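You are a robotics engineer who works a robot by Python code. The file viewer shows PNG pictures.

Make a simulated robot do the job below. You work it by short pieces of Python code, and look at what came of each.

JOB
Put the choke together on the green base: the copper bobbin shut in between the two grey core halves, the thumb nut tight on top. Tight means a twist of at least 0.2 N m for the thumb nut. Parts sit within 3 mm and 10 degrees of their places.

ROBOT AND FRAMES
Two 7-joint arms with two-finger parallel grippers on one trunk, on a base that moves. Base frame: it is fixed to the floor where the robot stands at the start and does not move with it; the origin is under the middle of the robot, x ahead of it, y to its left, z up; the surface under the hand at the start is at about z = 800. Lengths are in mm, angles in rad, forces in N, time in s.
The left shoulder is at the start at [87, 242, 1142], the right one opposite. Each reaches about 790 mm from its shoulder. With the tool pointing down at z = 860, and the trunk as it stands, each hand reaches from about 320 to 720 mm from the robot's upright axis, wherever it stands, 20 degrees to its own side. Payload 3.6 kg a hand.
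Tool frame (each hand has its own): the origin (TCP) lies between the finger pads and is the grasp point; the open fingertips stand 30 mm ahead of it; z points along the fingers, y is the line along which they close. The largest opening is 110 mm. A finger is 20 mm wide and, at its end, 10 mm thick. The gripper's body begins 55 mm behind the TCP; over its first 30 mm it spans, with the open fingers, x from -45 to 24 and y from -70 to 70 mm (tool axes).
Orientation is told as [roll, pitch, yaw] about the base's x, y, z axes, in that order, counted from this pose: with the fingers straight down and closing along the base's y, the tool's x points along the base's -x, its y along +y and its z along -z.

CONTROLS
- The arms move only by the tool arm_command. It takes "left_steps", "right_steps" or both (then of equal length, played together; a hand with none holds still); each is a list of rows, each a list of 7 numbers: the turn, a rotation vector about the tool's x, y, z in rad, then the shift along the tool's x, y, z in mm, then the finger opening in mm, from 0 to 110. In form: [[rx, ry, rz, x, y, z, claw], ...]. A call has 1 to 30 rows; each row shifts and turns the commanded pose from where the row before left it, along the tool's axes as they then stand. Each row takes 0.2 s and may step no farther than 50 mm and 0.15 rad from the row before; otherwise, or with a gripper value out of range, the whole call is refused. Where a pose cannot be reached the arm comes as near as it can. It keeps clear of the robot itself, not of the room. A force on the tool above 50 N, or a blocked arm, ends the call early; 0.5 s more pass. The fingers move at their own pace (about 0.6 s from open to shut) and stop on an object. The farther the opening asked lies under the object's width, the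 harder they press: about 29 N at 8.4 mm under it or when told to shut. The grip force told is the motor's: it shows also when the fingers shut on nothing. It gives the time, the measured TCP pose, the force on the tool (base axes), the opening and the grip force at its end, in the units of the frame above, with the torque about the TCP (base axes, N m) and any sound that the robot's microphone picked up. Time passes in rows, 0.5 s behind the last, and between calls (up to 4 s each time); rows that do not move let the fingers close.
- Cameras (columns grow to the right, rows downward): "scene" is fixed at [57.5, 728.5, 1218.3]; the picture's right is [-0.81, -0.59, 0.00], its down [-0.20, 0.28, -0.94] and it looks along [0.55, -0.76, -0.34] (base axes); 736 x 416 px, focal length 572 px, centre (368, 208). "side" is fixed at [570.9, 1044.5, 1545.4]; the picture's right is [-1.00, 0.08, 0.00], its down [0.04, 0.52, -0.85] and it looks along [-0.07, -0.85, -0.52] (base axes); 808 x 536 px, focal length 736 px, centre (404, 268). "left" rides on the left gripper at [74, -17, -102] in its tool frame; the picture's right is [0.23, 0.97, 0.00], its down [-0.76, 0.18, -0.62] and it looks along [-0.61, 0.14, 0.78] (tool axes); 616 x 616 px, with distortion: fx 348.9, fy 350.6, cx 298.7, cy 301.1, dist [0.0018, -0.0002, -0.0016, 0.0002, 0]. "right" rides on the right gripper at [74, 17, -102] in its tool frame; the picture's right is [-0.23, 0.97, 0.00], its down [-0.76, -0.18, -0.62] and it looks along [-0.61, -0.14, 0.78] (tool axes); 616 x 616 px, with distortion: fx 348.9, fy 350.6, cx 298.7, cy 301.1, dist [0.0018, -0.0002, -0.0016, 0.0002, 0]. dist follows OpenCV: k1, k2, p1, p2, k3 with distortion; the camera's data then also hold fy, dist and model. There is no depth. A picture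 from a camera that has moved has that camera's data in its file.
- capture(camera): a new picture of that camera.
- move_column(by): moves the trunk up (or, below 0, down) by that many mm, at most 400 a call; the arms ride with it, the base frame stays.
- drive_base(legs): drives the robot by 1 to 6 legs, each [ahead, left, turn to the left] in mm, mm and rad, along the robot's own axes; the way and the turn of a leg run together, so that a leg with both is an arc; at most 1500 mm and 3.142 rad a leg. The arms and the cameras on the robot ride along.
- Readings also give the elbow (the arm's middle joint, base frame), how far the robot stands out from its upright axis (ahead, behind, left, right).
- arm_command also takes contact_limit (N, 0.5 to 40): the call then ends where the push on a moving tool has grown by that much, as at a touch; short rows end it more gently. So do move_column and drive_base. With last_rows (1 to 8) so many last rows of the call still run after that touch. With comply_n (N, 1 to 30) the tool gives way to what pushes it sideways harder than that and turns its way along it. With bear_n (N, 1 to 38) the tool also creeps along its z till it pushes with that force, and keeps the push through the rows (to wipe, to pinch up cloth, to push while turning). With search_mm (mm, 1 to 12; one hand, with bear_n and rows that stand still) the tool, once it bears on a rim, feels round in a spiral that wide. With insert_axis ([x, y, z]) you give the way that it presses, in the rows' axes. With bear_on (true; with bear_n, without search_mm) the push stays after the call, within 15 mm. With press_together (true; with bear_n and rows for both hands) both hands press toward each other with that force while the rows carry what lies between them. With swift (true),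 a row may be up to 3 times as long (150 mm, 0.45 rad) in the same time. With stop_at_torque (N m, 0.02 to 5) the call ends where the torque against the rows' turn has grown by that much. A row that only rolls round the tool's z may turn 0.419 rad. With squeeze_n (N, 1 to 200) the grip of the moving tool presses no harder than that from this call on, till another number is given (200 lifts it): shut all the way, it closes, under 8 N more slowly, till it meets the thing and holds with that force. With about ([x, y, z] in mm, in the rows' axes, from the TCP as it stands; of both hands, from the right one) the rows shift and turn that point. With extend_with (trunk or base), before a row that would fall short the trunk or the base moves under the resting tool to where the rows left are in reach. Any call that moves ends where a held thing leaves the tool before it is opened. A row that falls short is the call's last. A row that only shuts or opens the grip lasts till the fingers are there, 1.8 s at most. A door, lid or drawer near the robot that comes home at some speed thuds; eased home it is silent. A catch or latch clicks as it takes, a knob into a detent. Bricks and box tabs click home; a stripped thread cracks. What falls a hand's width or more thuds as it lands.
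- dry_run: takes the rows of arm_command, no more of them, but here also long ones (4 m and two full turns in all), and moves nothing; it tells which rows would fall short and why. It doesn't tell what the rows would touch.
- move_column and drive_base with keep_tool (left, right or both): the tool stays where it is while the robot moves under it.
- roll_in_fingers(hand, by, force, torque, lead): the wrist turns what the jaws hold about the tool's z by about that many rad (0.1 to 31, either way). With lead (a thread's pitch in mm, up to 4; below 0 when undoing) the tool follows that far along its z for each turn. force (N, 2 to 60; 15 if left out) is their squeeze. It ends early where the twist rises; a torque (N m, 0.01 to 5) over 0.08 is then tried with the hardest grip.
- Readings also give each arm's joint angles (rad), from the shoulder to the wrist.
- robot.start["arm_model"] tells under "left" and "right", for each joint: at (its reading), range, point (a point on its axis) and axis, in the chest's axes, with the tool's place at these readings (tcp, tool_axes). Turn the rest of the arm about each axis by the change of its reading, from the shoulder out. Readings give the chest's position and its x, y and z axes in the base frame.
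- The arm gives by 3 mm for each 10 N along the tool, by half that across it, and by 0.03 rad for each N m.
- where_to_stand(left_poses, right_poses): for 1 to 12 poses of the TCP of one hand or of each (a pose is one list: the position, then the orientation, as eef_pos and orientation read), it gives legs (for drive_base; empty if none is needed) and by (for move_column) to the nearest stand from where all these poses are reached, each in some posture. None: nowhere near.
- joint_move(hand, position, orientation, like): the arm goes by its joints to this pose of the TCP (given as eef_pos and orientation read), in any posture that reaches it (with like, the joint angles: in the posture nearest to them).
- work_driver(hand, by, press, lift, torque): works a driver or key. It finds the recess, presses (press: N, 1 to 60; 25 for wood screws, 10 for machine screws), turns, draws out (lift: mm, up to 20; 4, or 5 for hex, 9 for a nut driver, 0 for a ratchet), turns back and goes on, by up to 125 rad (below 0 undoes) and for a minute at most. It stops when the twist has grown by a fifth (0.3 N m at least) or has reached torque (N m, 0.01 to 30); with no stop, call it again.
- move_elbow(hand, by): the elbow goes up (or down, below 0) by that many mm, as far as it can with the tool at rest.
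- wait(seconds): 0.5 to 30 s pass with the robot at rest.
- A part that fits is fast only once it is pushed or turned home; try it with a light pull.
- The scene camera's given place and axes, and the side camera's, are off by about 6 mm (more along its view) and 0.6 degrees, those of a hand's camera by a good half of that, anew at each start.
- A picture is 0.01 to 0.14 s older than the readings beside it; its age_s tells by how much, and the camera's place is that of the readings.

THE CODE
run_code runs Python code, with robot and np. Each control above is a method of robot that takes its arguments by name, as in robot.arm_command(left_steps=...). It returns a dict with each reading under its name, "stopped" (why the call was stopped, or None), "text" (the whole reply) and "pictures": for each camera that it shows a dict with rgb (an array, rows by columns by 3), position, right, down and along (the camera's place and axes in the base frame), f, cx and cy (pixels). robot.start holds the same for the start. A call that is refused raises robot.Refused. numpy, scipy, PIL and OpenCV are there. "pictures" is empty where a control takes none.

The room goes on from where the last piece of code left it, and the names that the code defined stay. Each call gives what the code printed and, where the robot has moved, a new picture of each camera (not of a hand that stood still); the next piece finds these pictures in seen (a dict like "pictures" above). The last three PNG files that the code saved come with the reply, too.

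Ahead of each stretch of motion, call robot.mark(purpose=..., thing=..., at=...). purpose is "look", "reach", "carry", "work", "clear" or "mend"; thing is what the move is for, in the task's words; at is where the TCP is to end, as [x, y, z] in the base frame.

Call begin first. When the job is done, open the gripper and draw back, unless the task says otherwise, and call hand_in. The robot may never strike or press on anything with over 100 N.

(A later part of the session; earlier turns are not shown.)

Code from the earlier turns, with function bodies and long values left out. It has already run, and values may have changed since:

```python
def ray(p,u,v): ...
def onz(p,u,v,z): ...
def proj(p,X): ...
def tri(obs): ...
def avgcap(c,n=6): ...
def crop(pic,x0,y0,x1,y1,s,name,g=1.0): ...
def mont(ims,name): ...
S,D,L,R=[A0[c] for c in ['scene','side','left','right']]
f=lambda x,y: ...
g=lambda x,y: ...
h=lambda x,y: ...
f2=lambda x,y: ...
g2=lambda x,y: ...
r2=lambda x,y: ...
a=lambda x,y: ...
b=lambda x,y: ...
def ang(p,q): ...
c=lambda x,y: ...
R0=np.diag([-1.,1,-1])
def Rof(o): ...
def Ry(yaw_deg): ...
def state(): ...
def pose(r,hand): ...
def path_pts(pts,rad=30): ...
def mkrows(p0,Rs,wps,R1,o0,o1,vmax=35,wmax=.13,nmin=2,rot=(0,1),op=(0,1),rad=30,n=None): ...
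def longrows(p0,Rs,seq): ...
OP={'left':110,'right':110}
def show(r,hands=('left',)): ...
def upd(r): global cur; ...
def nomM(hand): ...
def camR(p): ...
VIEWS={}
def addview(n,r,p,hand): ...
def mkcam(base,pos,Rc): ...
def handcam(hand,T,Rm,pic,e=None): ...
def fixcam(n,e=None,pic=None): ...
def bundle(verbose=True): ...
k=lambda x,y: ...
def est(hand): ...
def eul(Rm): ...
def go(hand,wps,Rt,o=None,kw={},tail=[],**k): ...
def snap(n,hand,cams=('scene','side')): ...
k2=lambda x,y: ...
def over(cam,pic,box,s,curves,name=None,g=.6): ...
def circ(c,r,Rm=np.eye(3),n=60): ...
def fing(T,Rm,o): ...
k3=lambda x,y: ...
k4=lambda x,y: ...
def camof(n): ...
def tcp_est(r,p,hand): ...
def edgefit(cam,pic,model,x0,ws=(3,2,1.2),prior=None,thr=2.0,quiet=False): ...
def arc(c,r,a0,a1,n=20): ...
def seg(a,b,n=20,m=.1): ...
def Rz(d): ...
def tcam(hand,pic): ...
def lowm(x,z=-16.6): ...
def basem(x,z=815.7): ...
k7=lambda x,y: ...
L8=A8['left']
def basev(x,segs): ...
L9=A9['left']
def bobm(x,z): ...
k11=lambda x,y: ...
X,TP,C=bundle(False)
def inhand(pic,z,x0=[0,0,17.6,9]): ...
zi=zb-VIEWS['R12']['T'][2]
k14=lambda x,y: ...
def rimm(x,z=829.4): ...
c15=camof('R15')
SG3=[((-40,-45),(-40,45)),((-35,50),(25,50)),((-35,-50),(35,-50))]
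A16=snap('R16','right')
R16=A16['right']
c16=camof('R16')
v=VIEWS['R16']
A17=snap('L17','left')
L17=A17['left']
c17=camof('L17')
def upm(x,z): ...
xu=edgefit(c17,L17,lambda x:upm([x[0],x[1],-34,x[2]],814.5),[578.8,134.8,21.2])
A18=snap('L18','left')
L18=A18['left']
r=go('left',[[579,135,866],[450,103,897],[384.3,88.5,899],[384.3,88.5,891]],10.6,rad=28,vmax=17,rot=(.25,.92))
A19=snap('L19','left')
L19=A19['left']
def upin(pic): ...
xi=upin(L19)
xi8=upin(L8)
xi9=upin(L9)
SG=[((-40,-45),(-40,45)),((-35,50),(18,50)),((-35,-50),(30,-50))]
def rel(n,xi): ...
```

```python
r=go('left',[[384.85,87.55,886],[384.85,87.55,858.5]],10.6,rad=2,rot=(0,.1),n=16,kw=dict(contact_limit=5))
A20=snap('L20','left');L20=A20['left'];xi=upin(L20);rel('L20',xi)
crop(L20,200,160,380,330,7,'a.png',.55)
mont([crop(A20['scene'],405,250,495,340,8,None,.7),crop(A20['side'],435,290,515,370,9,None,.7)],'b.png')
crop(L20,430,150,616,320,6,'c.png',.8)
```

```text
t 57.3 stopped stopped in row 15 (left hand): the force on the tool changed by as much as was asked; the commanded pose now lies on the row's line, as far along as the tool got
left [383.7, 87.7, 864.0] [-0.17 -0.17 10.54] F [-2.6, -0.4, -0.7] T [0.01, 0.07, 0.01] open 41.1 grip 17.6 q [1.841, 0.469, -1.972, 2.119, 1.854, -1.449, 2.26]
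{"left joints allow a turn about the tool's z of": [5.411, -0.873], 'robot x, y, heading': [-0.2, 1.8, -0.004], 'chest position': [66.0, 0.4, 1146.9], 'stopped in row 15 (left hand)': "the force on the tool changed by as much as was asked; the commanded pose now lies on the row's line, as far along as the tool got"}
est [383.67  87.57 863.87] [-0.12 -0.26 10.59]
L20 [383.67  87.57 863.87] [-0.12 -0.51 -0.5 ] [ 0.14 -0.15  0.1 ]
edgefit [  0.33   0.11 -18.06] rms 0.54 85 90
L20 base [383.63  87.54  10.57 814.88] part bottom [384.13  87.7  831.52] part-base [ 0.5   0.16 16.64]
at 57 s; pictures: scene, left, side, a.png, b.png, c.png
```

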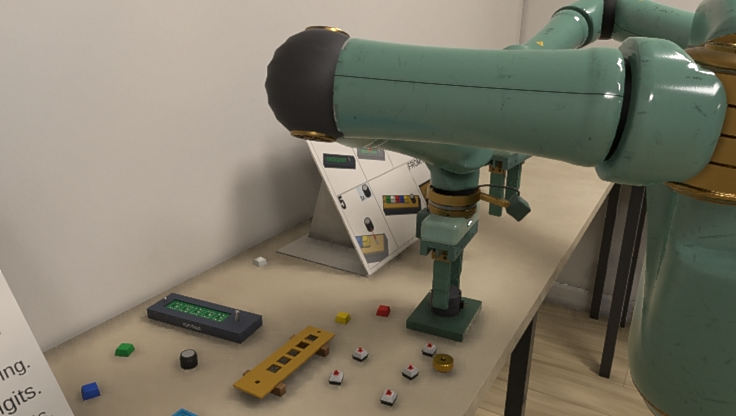

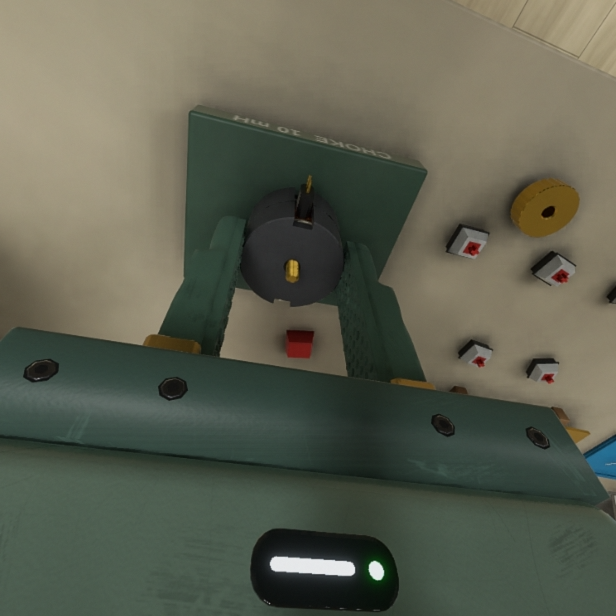

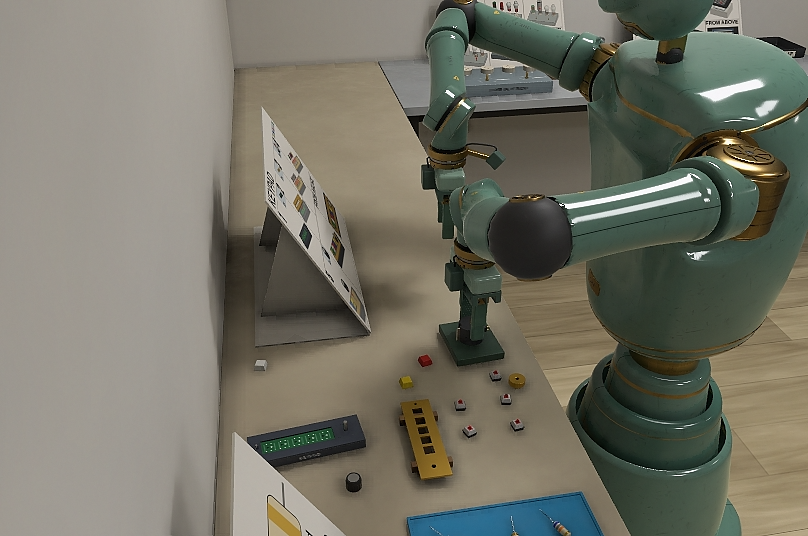

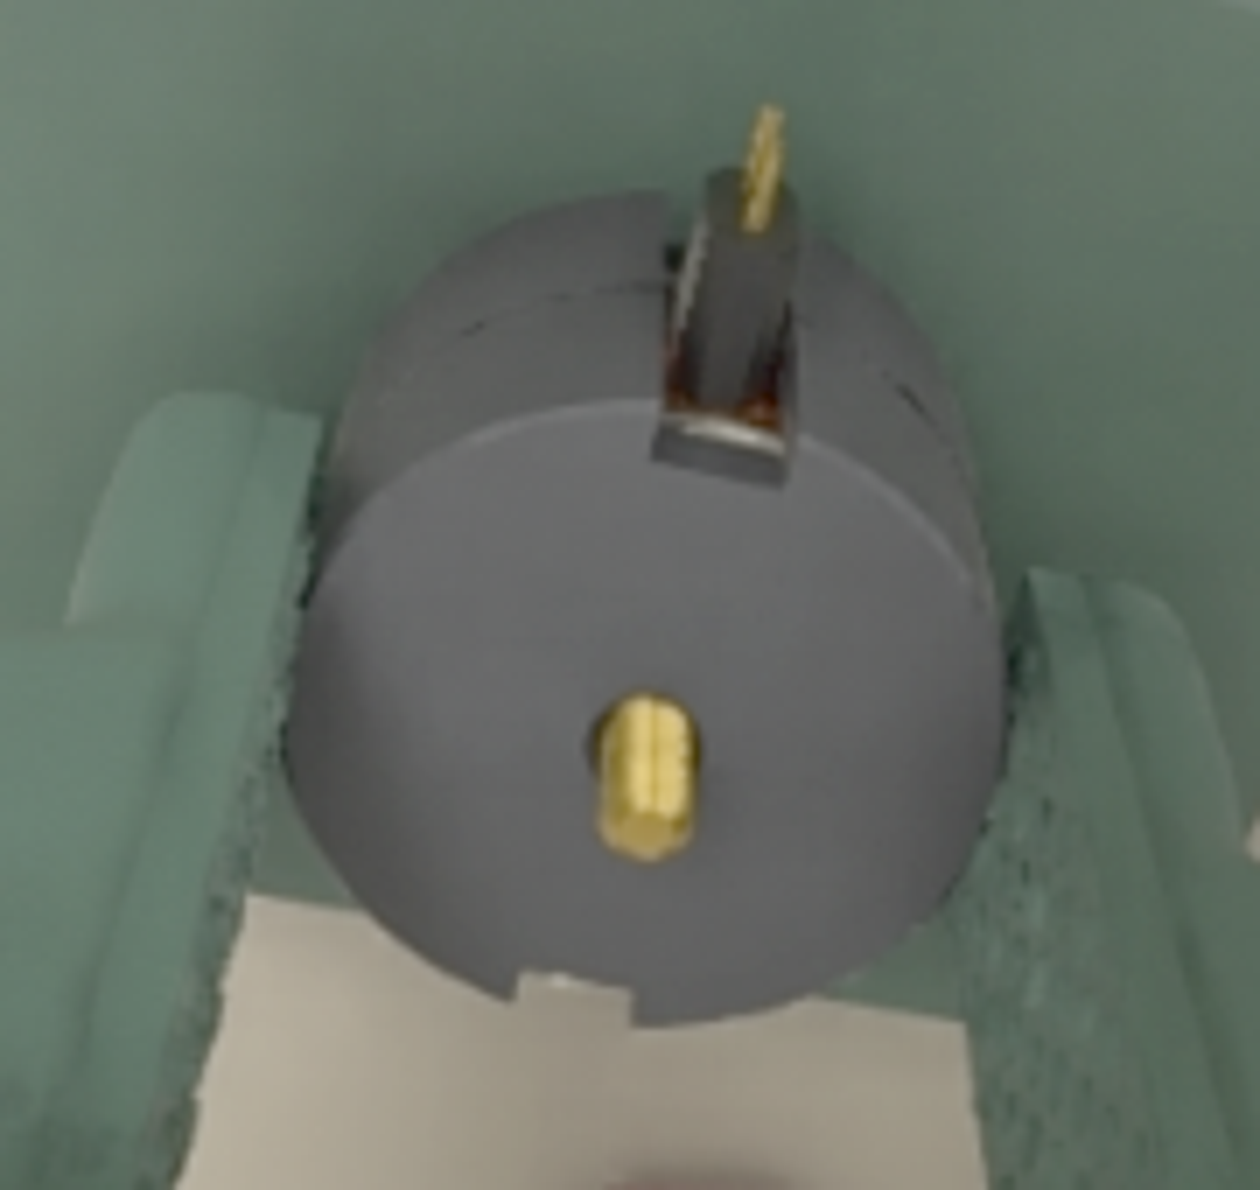

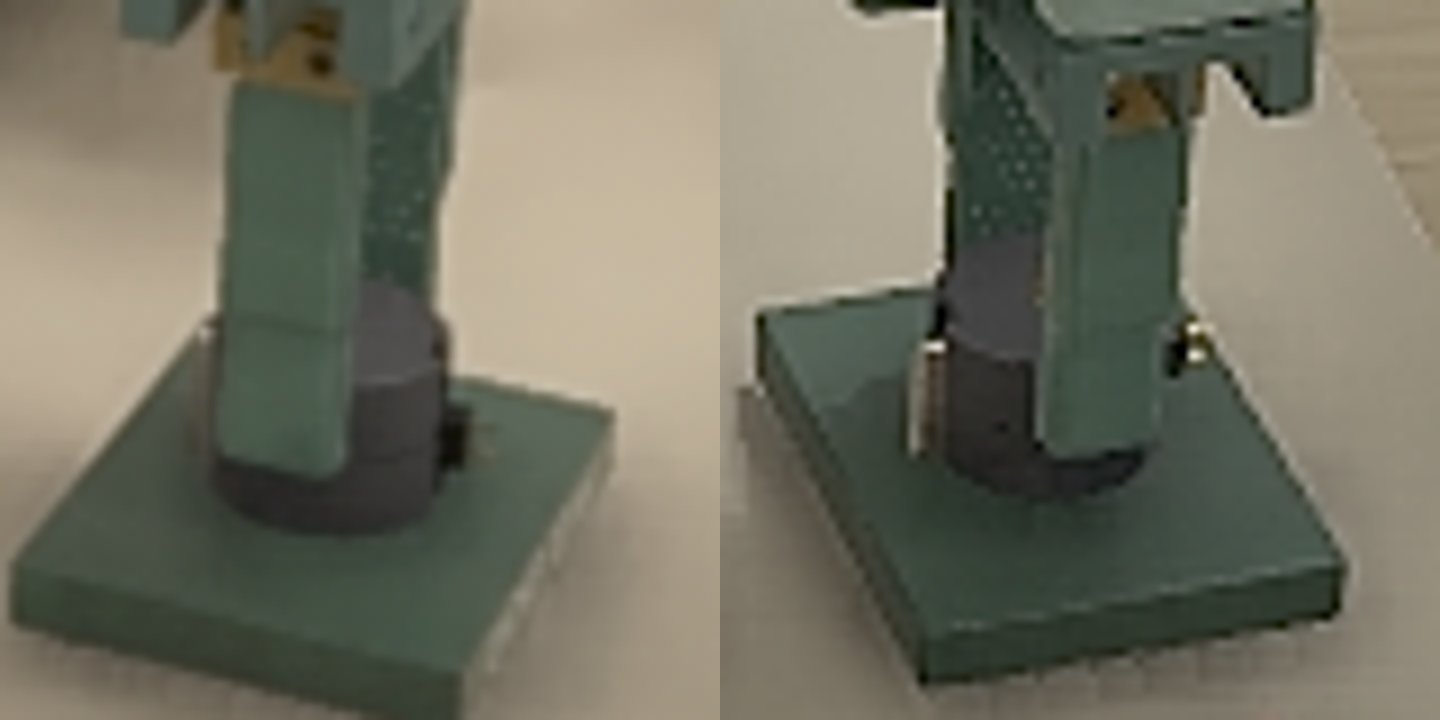

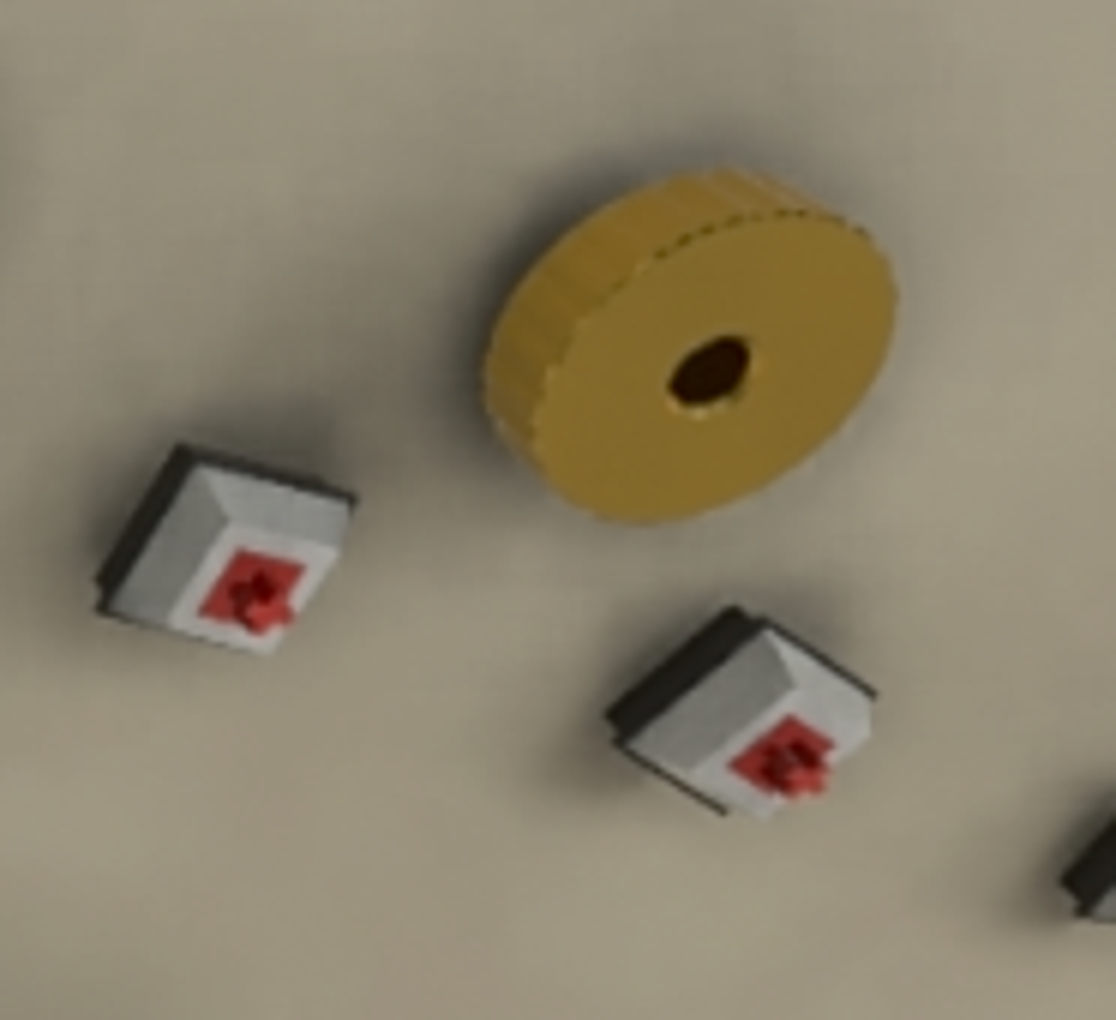

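```python
c20=camof('L20')
def nutm(x,a0):
    cx,cy,z,ro=x
    return [arc([cx,cy,z],ro,a0-80,a0+80,40),arc([cx,cy,800.2],ro,a0+120,a0+240,30)]
xn=edgefit(c20,L20,lambda x:nutm(x,83),[329.1,192.6,813.5,13],ws=(5,3,1.5))
print('switches',onz(c20,430+250/6,150+590/6,811),onz(c20,430+782/6,150+757/6,811))
robot.mark(purpose='clear',thing='upper grey core half',at=[384,88,895])
r=upd(robot.arm_command(left_steps=[[0,0,0,0,0,0.5,0],[0,0,0,0,0,0,54]]));OP['left']=54;show(r)
robot.mark(purpose='reach',thing='thumb nut',at=[329,192.5,833])
r=go('left',[[384,88,902],[329.2,192.4,900],[329.2,192.4,858]],8,42,rad=22,op=(.45,.9),vmax=30)
A21=snap('L21','left');L21=A21['left'];c21=camof('L21')
xn=edgefit(c21,L21,lambda x:nutm(x,21),xn,ws=(5,3,1.5))
over(c21,L21,(200,150,380,320),7,[(c,'cyan') for c in nutm(xn,21)],'a.png')
mont([crop(A21['scene'],405,250,495,380,7,None,.7),crop(A21['side'],435,290,535,400,8,None,.7)],'b.png')
```

```text
edgefit [329.12 193.02 813.02  12.8 ] rms 0.46 62 70
switches [359.06 175.28 811.  ] [353.46 230.55 811.  ]
t 58.0 stopped None
left [383.5, 89.1, 861.1] [ 0.34  0.   10.54] F [-0.3, 0.2, 0.1] T [-0.01, 0.0, -0.02] open 54.4 grip 0.0 q [1.84, 0.466, -1.976, 2.114, 1.857, -1.452, 2.257]
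{"left joints allow a turn about the tool's z of": [5.411, -0.873], 'robot x, y, heading': [-0.2, 1.8, -0.004], 'chest position': [66.4, 0.3, 1146.9]}
t 60.3 stopped None
left [331.2, 191.4, 859.5] [-0.17 -0.4   8.37] F [-0.2, -0.3, -0.1] T [0.03, -0.02, -0.03] open 43.1 grip 0.0 q [1.854, 0.867, -2.077, 2.431, 1.695, -1.473, 2.169]
{"left joints allow a turn about the tool's z of": [5.236, -0.873], 'robot x, y, heading': [-0.2, 1.8, -0.004], 'chest position': [66.1, 0.5, 1146.9]}
est [331.43 191.22 859.22] [-0.21 -0.35  8.34]
L21 [331.43 191.22 859.22] [ 0.9  -0.72 -1.11] [-0.08  0.09 -0.05]
edgefit [331.94 193.23 809.18  12.95] rms 0.25 70 70
at 60 s; pictures: scene, left, side, a.png, b.png
```

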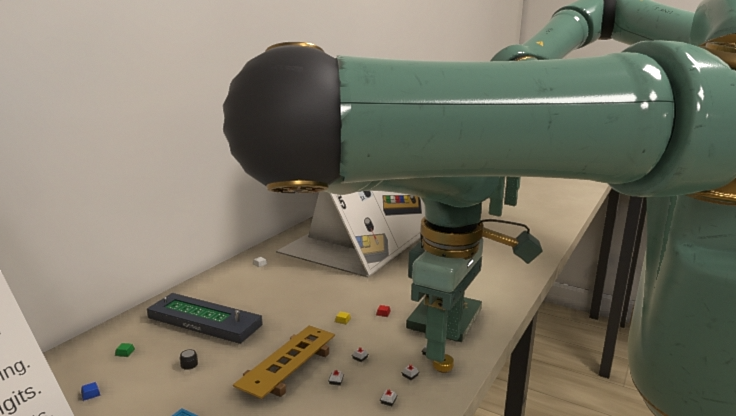

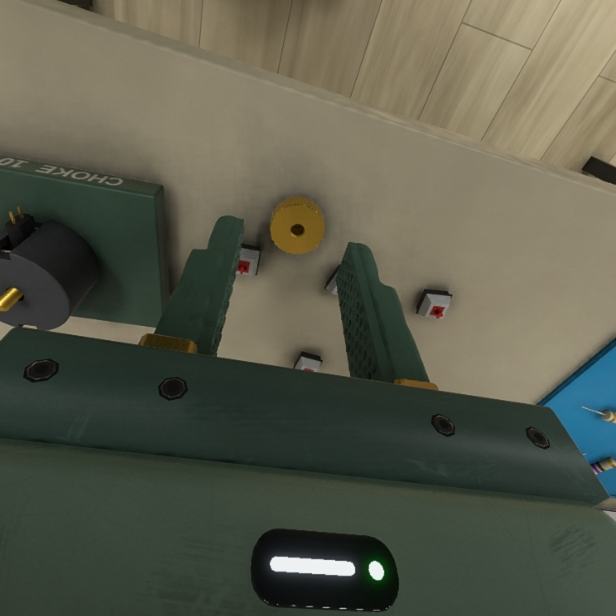

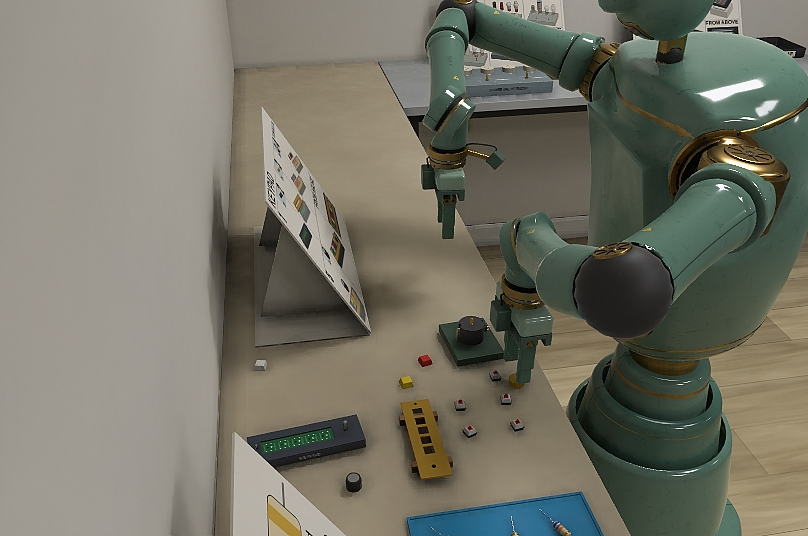

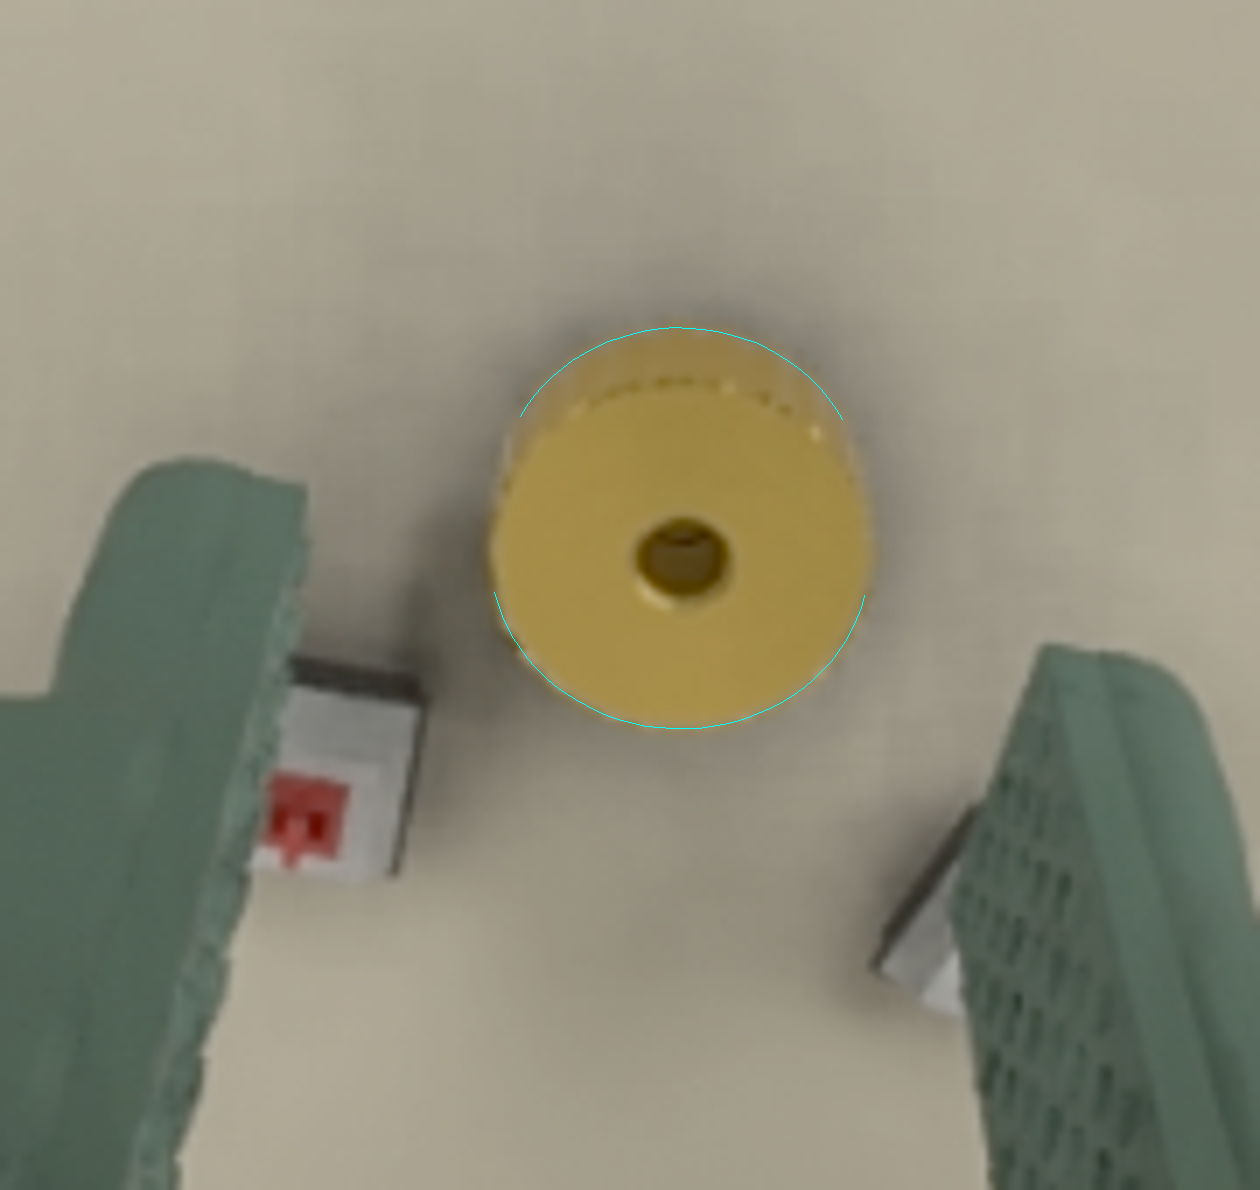

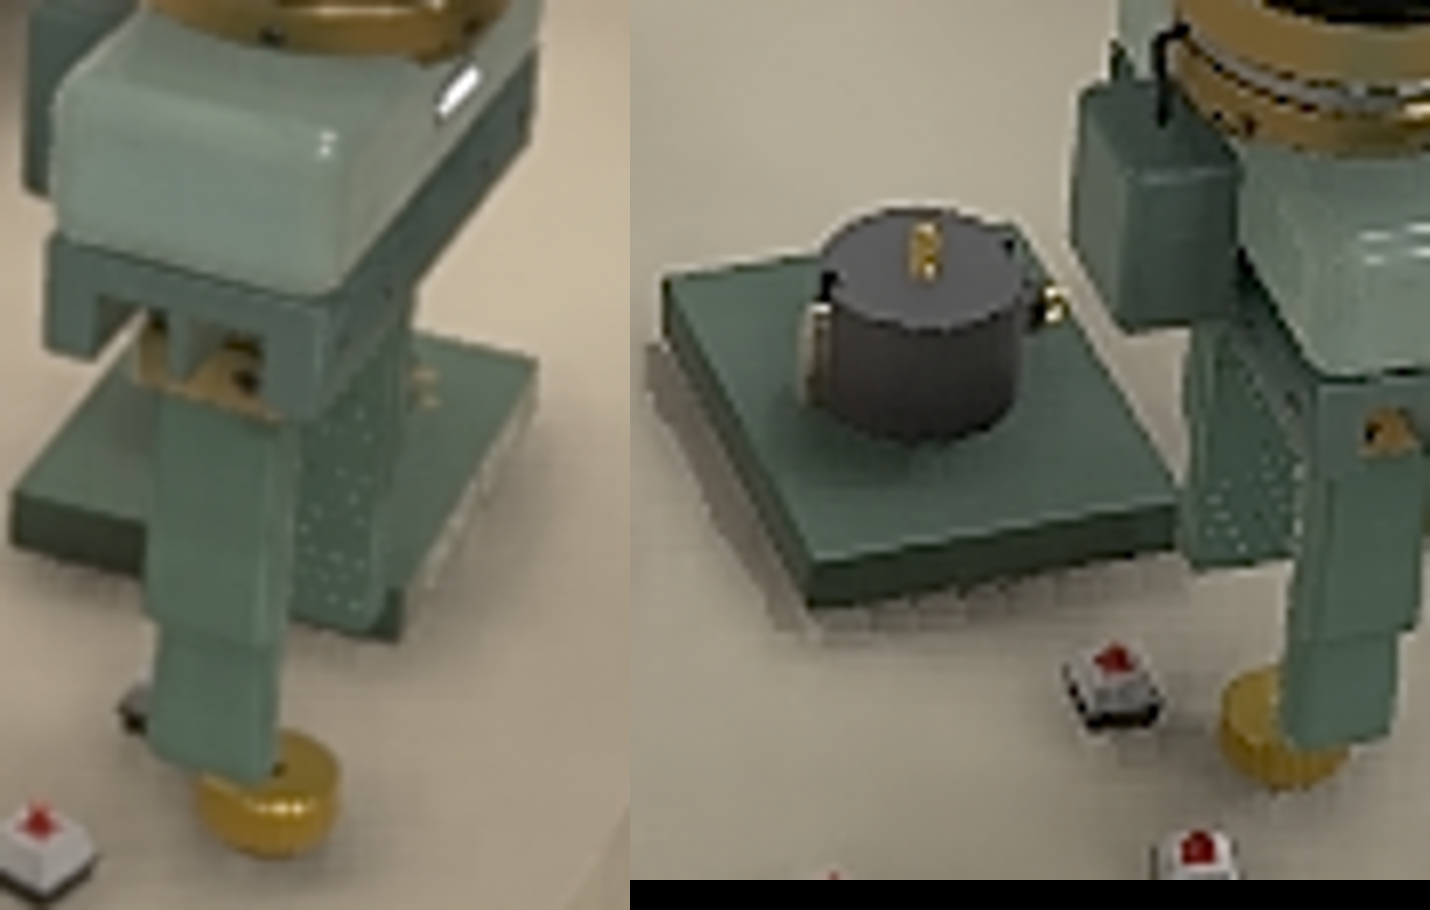

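```python
def nutm2(x,a0,z=813.7):
    cx,cy,ro,hh=x
    return [arc([cx,cy,z],ro,a0-80,a0+80,40),arc([cx,cy,z-hh],ro,a0+120,a0+240,30)]
for n in('L7','L8','L9','L19','L20','L21','R15'):
    c_=camof(n);a0=ang(c_['position'],[329,192.6]);print(n,round(a0),end=' ')
    x_=edgefit(c_,VIEWS[n]['pic'],lambda x:nutm2(x,a0),[329.3,192.6,12.6,10],ws=(4,2,1.5))
    if n=='L21':xn=x_
print(onz(c21,200+682/7-.5,150+560/7-.5,813.7))
cv=[(circ([329.1,192.6,813.7],12.6),'cyan'),(circ([329.1,192.6,800.2],12.6),'red')]
mont([over(C['S'],S,(425,345,465,385),14,cv),crop(S,425,345,465,385,14,None,.6),over(C['D'],D,(500,362,540,402),14,cv)],'a.png')
```

```text
L7 99 edgefit [328.98 192.4   12.69   8.29] rms 0.24 70 70
L8 83 edgefit [329.27 192.58  12.51   8.59] rms 0.16 70 70
L9 83 edgefit [329.8  192.98  12.63   8.7 ] rms 0.19 70 70
L19 83 edgefit [330.14 190.75  12.39   8.84] rms 0.17 70 70
L20 83 edgefit [329.02 192.47  12.71   8.43] rms 0.21 70 70
L21 21 edgefit [329.73 192.4   12.56   8.71] rms 0.25 70 70
R15 80 edgefit [329.01 191.89  12.59   8.38] rms 0.27 70 70
[329.38 192.39 813.7 ]
at 60 s; pictures: a.png
```

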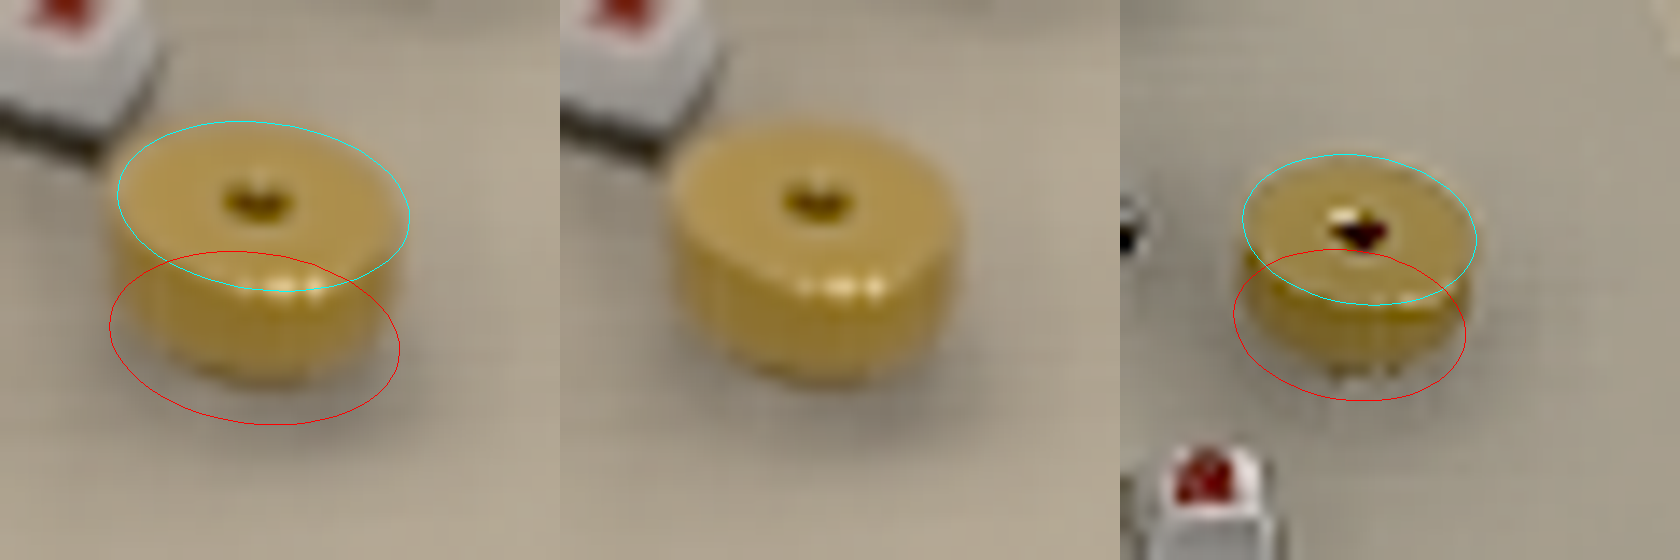

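```python
r=go('left',[[329.5,192.4,848],[329.5,192.4,833]],6,37,vmax=10,rad=6)
def nutin(pic,x0=[0,0,-19.3]):
    return edgefit(tcam('left',pic),pic,lambda x:[arc(x,12.58,13-70,13+60,40),arc([x[0],x[1],x[2]-8.6],12.58,13+120,13+235,30)],x0,ws=(5,3,1.5),prior=lambda x:[(x[2]-x0[2])*.3])
A22=snap('L22','left',());xi=nutin(A22['left'],[0,0,813.7-VIEWS['L22']['T'][2]])
dx,dy=(np.clip(xi[:2],-2,2) if np.hypot(*xi[:2])>.4 else (0,0))
r=upd(robot.arm_command(left_steps=[[0,0,0,float(-dx),float(dy),0,33],[0,0,0,0,0,0,0],[0,0,0,0,0,0,0]],squeeze_n=20));OP['left']=0;show(r)
A23=snap('L23','left');L23=A23['left'];xi=nutin(L23,xi)
crop(L23,220,190,370,320,8,'a.png',.7)
```

```text
t 61.7 stopped None
left [327.6, 191.5, 831.8] [0.   0.   5.67] F [-0.8, -0.2, -0.1] T [0.02, 0.01, 0.0] open 37.1 grip 0.1 q [1.772, 0.852, -2.098, 2.395, 1.6, -1.449, 2.124]
{"left joints allow a turn about the tool's z of": [5.061, -0.873], 'robot x, y, heading': [-0.2, 1.8, -0.004], 'chest position': [66.1, 0.5, 1146.9]}
est [327.61 191.67 831.79] [0.07 0.05 5.72]
L22 [327.61 191.67 831.79] [ 0.03  0.7  -0.04] [0.12 0.1  0.09]
edgefit [  0.8    0.22 -17.53] rms 0.19 70 70
t 63.1 stopped None
left [328.3, 191.9, 831.5] [0.   0.11 5.67] F [-0.7, -0.7, 0.3] T [-0.01, 0.0, 0.0] open 24.6 grip 17.0 q [1.773, 0.853, -2.096, 2.393, 1.606, -1.449, 2.119]
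{"left joints allow a turn about the tool's z of": [5.061, -0.873], 'robot x, y, heading': [-0.2, 1.8, -0.004], 'chest position': [66.2, 0.4, 1146.9]}
L23 [328.31 191.92 831.47] [ 0.03  0.07 -0.11] [-0.03  0.09  0.13]
edgefit [  0.22  -0.07 -17.25] rms 0.3 69 70
at 63 s; pictures: scene, left, side, a.png
```

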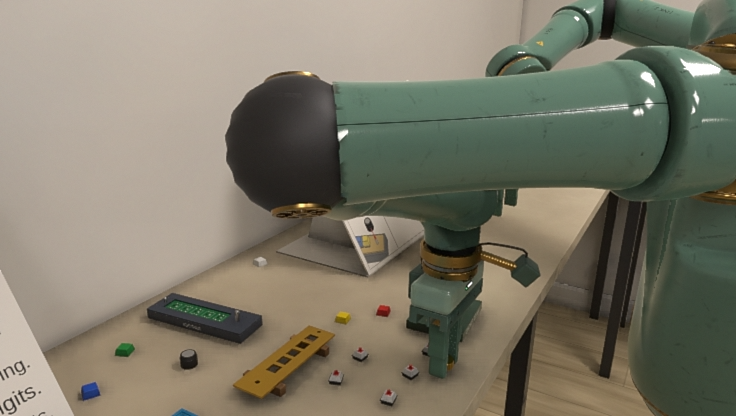

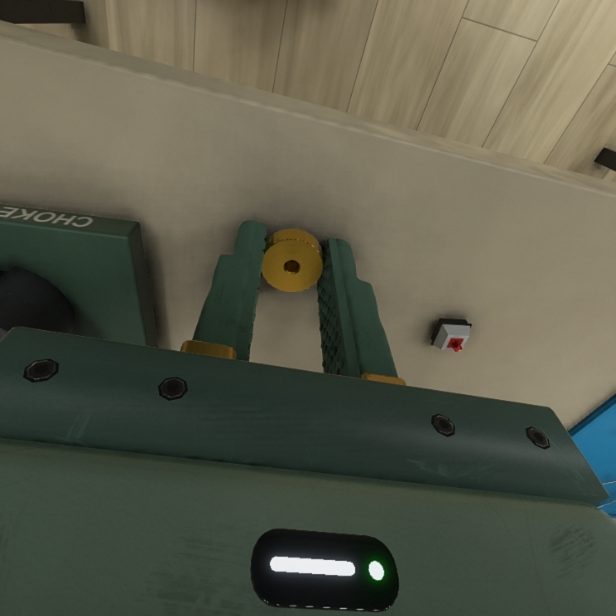

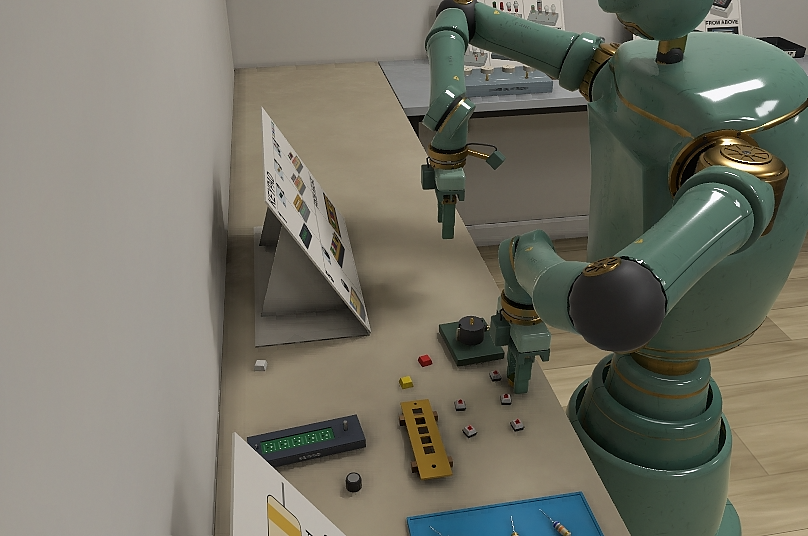

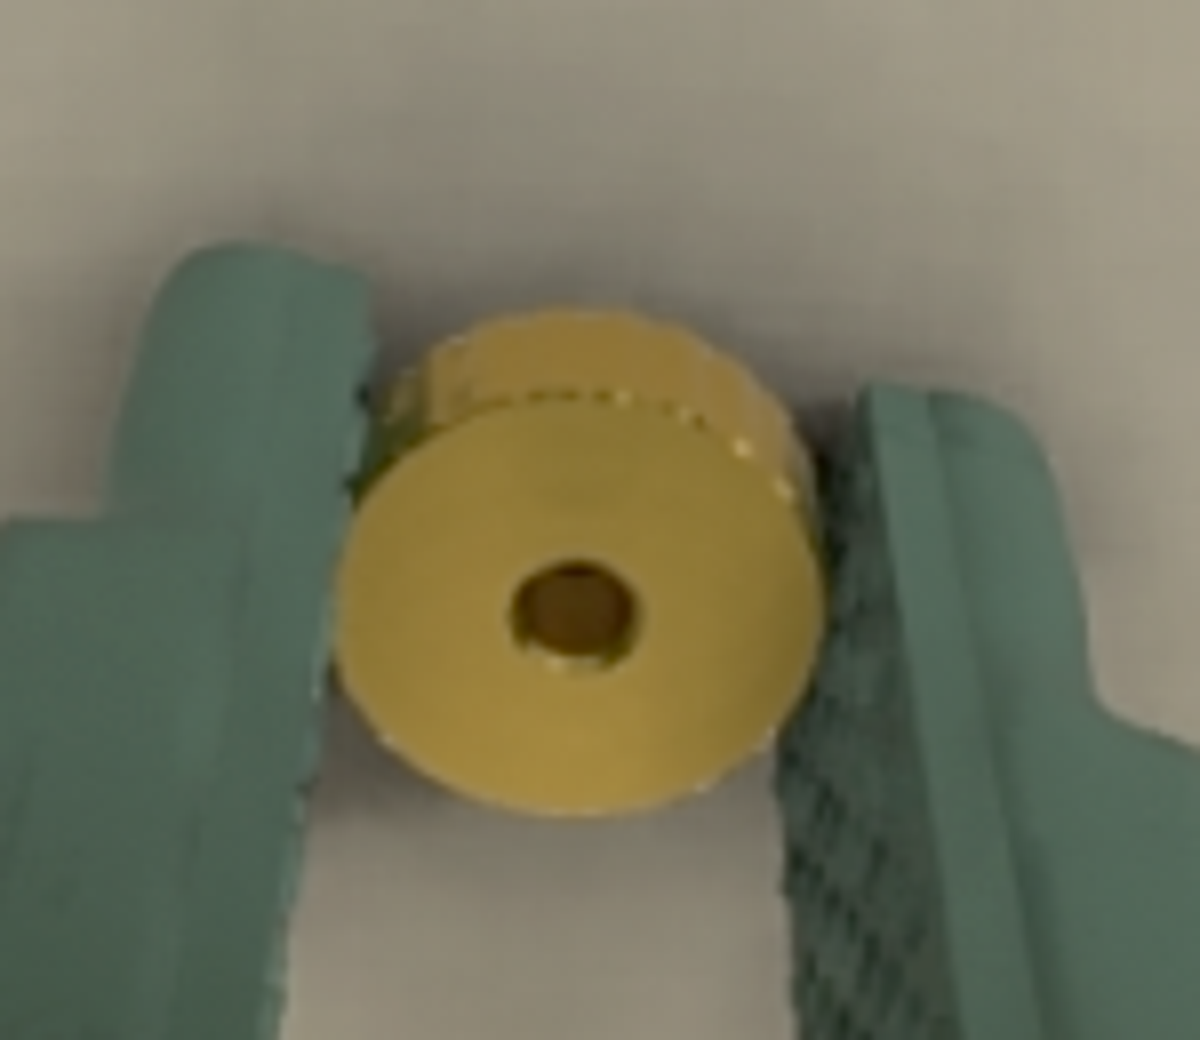

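```python
robot.mark(purpose='carry',thing='thumb nut',at=[384.2,88.2,884])
r=go('left',[[328.5,191.5,880],[370,115,900],[384.2,88.2,900],[384.2,88.2,890.5]],10.6,rad=25,vmax=17,rot=(.25,.9))
A24=snap('L24','left');L24=A24['left'];xi=nutin(L24,xi);d24=rel('L24',xi)
c24=camof('L24')
xu=edgefit(c24,L24,lambda x:[arc([x[0],x[1],844],21.1,115,172,20),arc([x[0],x[1],844],21.1,210,265,20)],[384.2,88.2],ws=(3,1.5))
crop(L24,200,150,380,330,7,'a.png',.55)
mont([crop(A24['scene'],405,240,495,330,8,None,.7),crop(A24['side'],435,280,515,360,9,None,.7)],'b.png')
```

```text
t 66.3 stopped None
left [383.9, 88.3, 891.5] [-0.29  0.   10.37] F [0.3, -0.6, 0.2] T [0.0, 0.0, -0.02] open 24.6 grip 16.9 q [1.92, 0.482, -1.955, 2.143, 1.946, -1.459, 2.244]
{"left joints allow a turn about the tool's z of": [5.76, -1.222], 'robot x, y, heading': [-0.2, 1.8, -0.004], 'chest position': [66.3, 0.3, 1146.9]}
est [383.78  88.34 891.58] [-0.25  0.02 10.44]
L24 [383.78  88.34 891.58] [-0.47  0.17  0.3 ] [0.06 0.05 0.13]
edgefit [  0.46  -0.05 -17.74] rms 0.23 68 70
L24 base [383.14  87.59  10.54 813.93] part bottom [384.26  88.24 859.54] part-base [ 1.11  0.65 45.61]
edgefit [383.45  87.97] rms 0.38 39 40
at 66 s; pictures: scene, left, side, a.png, b.png
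```

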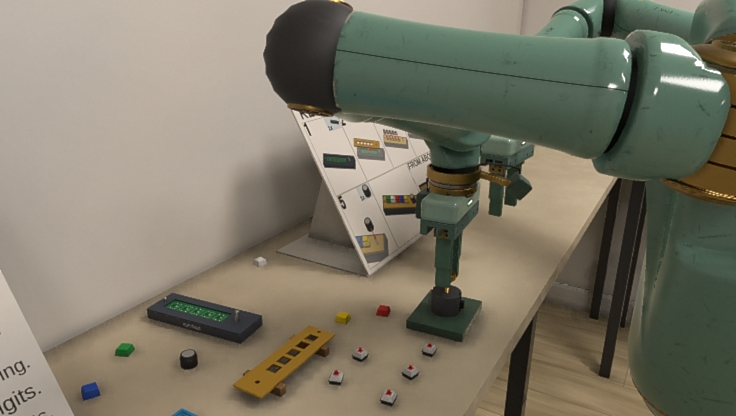

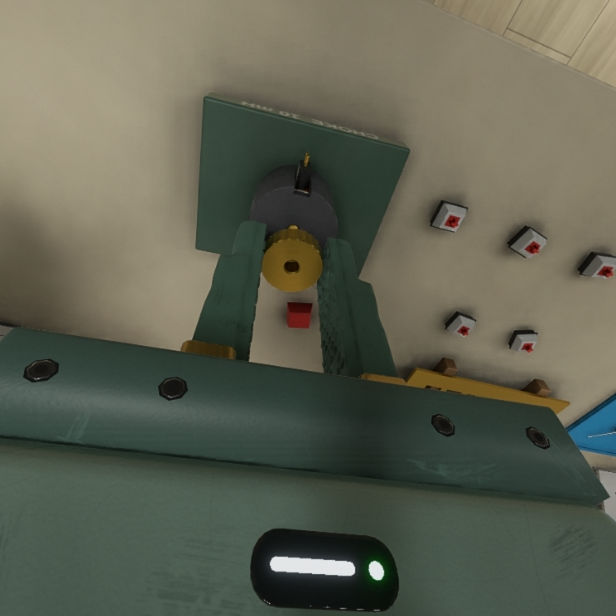

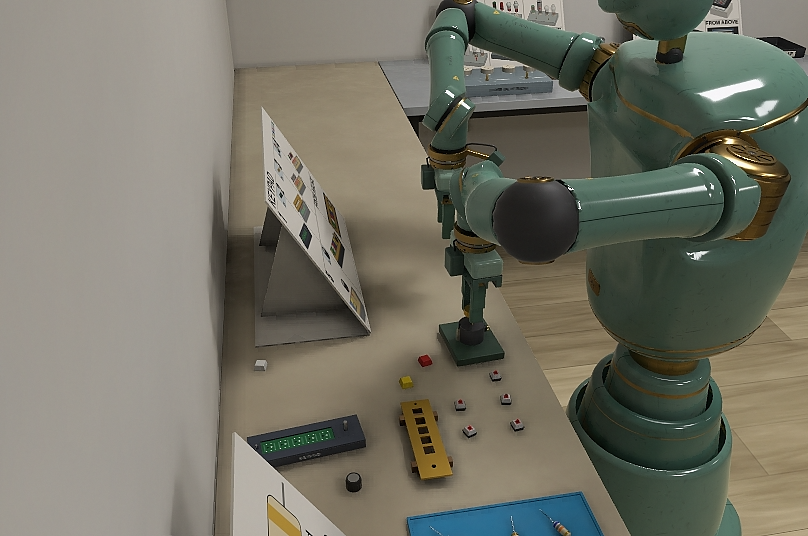

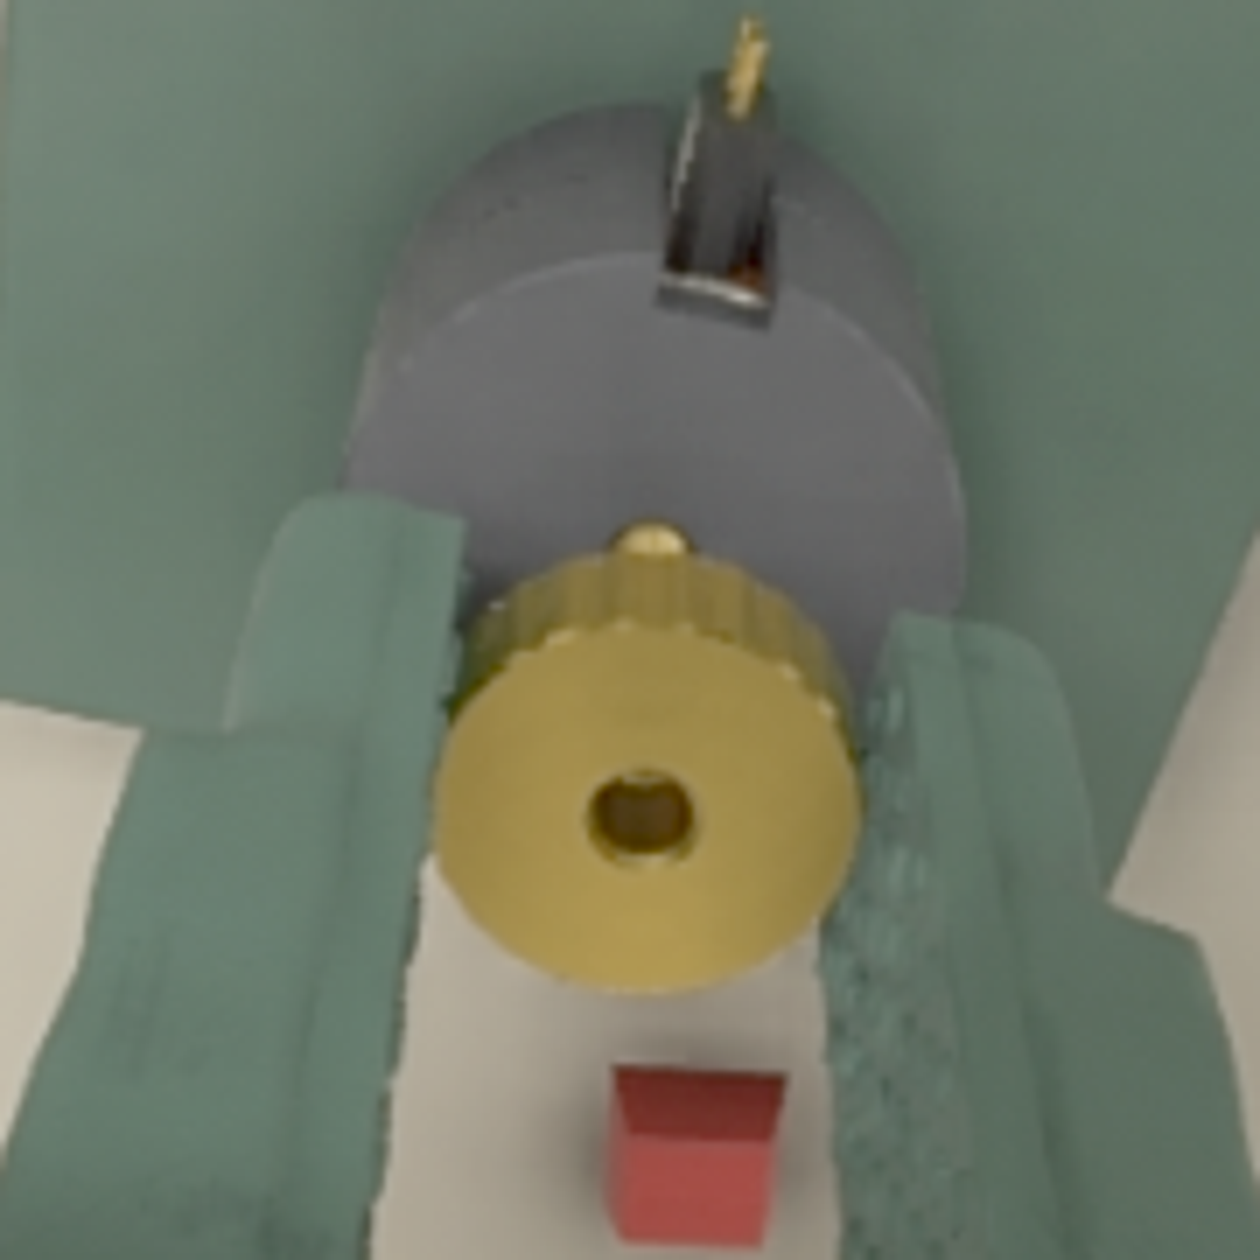

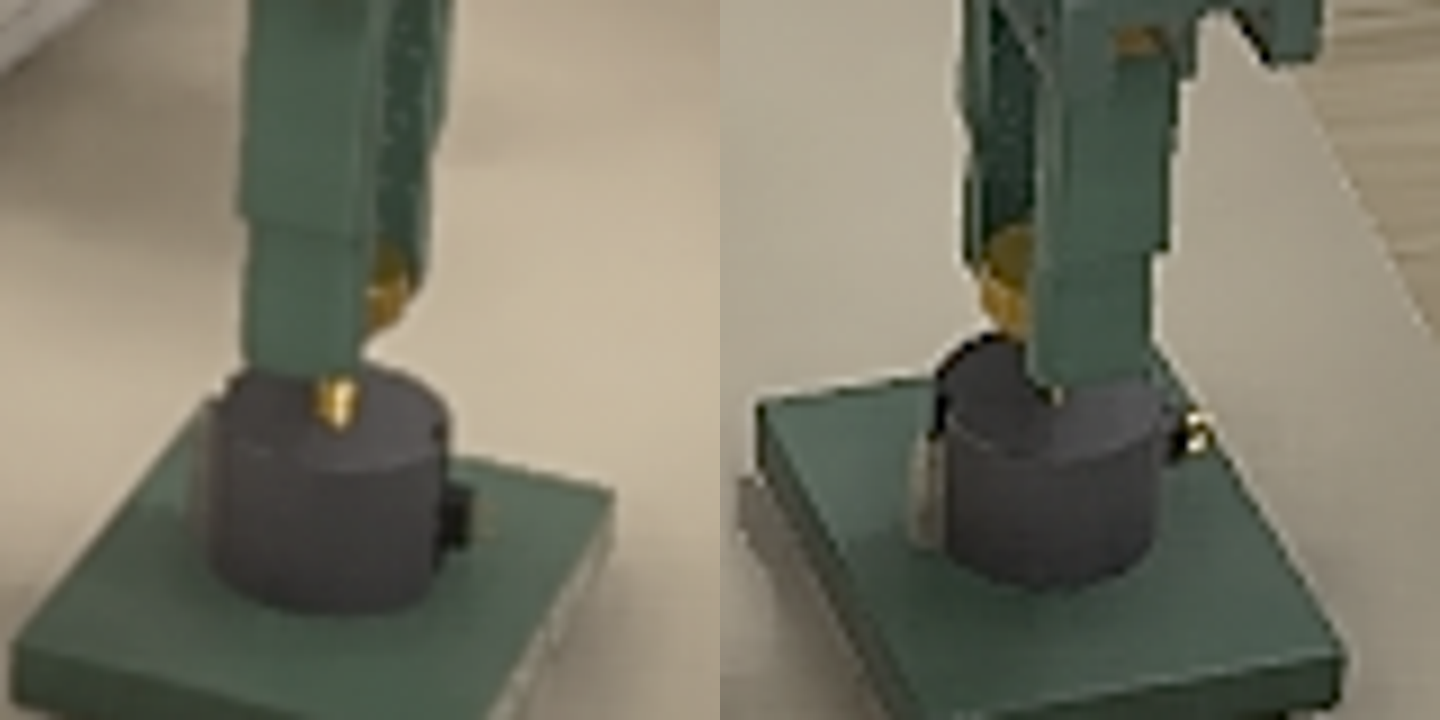

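```python
r=go('left',[[382.95,87.85,889.5],[382.95,87.85,877]],10.5,rad=1,rot=(0,.15),n=12,kw=dict(contact_limit=4))
print(r['text'].split('chest axes')[1])
A25=snap('L25','left');L25=A25['left'];xi=nutin(L25,xi);d25=rel('L25',xi)
crop(L25,200,150,380,330,7,'a.png',.55)
mont([crop(A25['scene'],405,240,495,330,8,None,.7),crop(A25['side'],435,280,515,360,9,None,.7)],'b.png')
```

```text
t 68.4 stopped stopped in row 8 (left hand): the force on the tool changed by as much as was asked; the commanded pose now lies on the row's line, as far along as the tool got
left [383.5, 88.1, 884.1] [ 0.4  -0.29 10.37] F [-0.1, -2.0, 0.6] T [-0.05, 0.0, 0.01] open 24.6 grip 16.8 q [1.909, 0.471, -1.967, 2.14, 1.927, -1.459, 2.255]
{"left joints allow a turn about the tool's z of": [5.76, -0.873], 'robot x, y, heading': [-0.2, 1.8, -0.004], 'chest position': [66.2, 0.1, 1146.9], 'stopped in row 8 (left hand)': "the force on the tool changed by as much as was asked; the commanded pose now lies on the row's line, as far along as the tool got"}
est [383.57  88.17 884.37] [ 0.36 -0.22 10.42]
: [[0.9824, 0.0, -0.1868], [0.0001, 1.0, 0.0002], [0.1868, -0.0002, 0.9824]]
stopped in row 8 (left hand): the force on the tool changed by as much as was asked; the commanded pose now lies on the row's line, as far along as the tool got
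L25 [383.57  88.17 884.37] [0.27 0.3  1.1 ] [-0.11  0.11  0.09]
edgefit [  0.39  -0.06 -17.68] rms 0.2 70 70
L25 base [384.21  87.5   10.57 813.2 ] part bottom [384.05  88.41 852.39] part-base [-0.16  0.91 39.19]
at 68 s; pictures: scene, left, side, a.png, b.png
```

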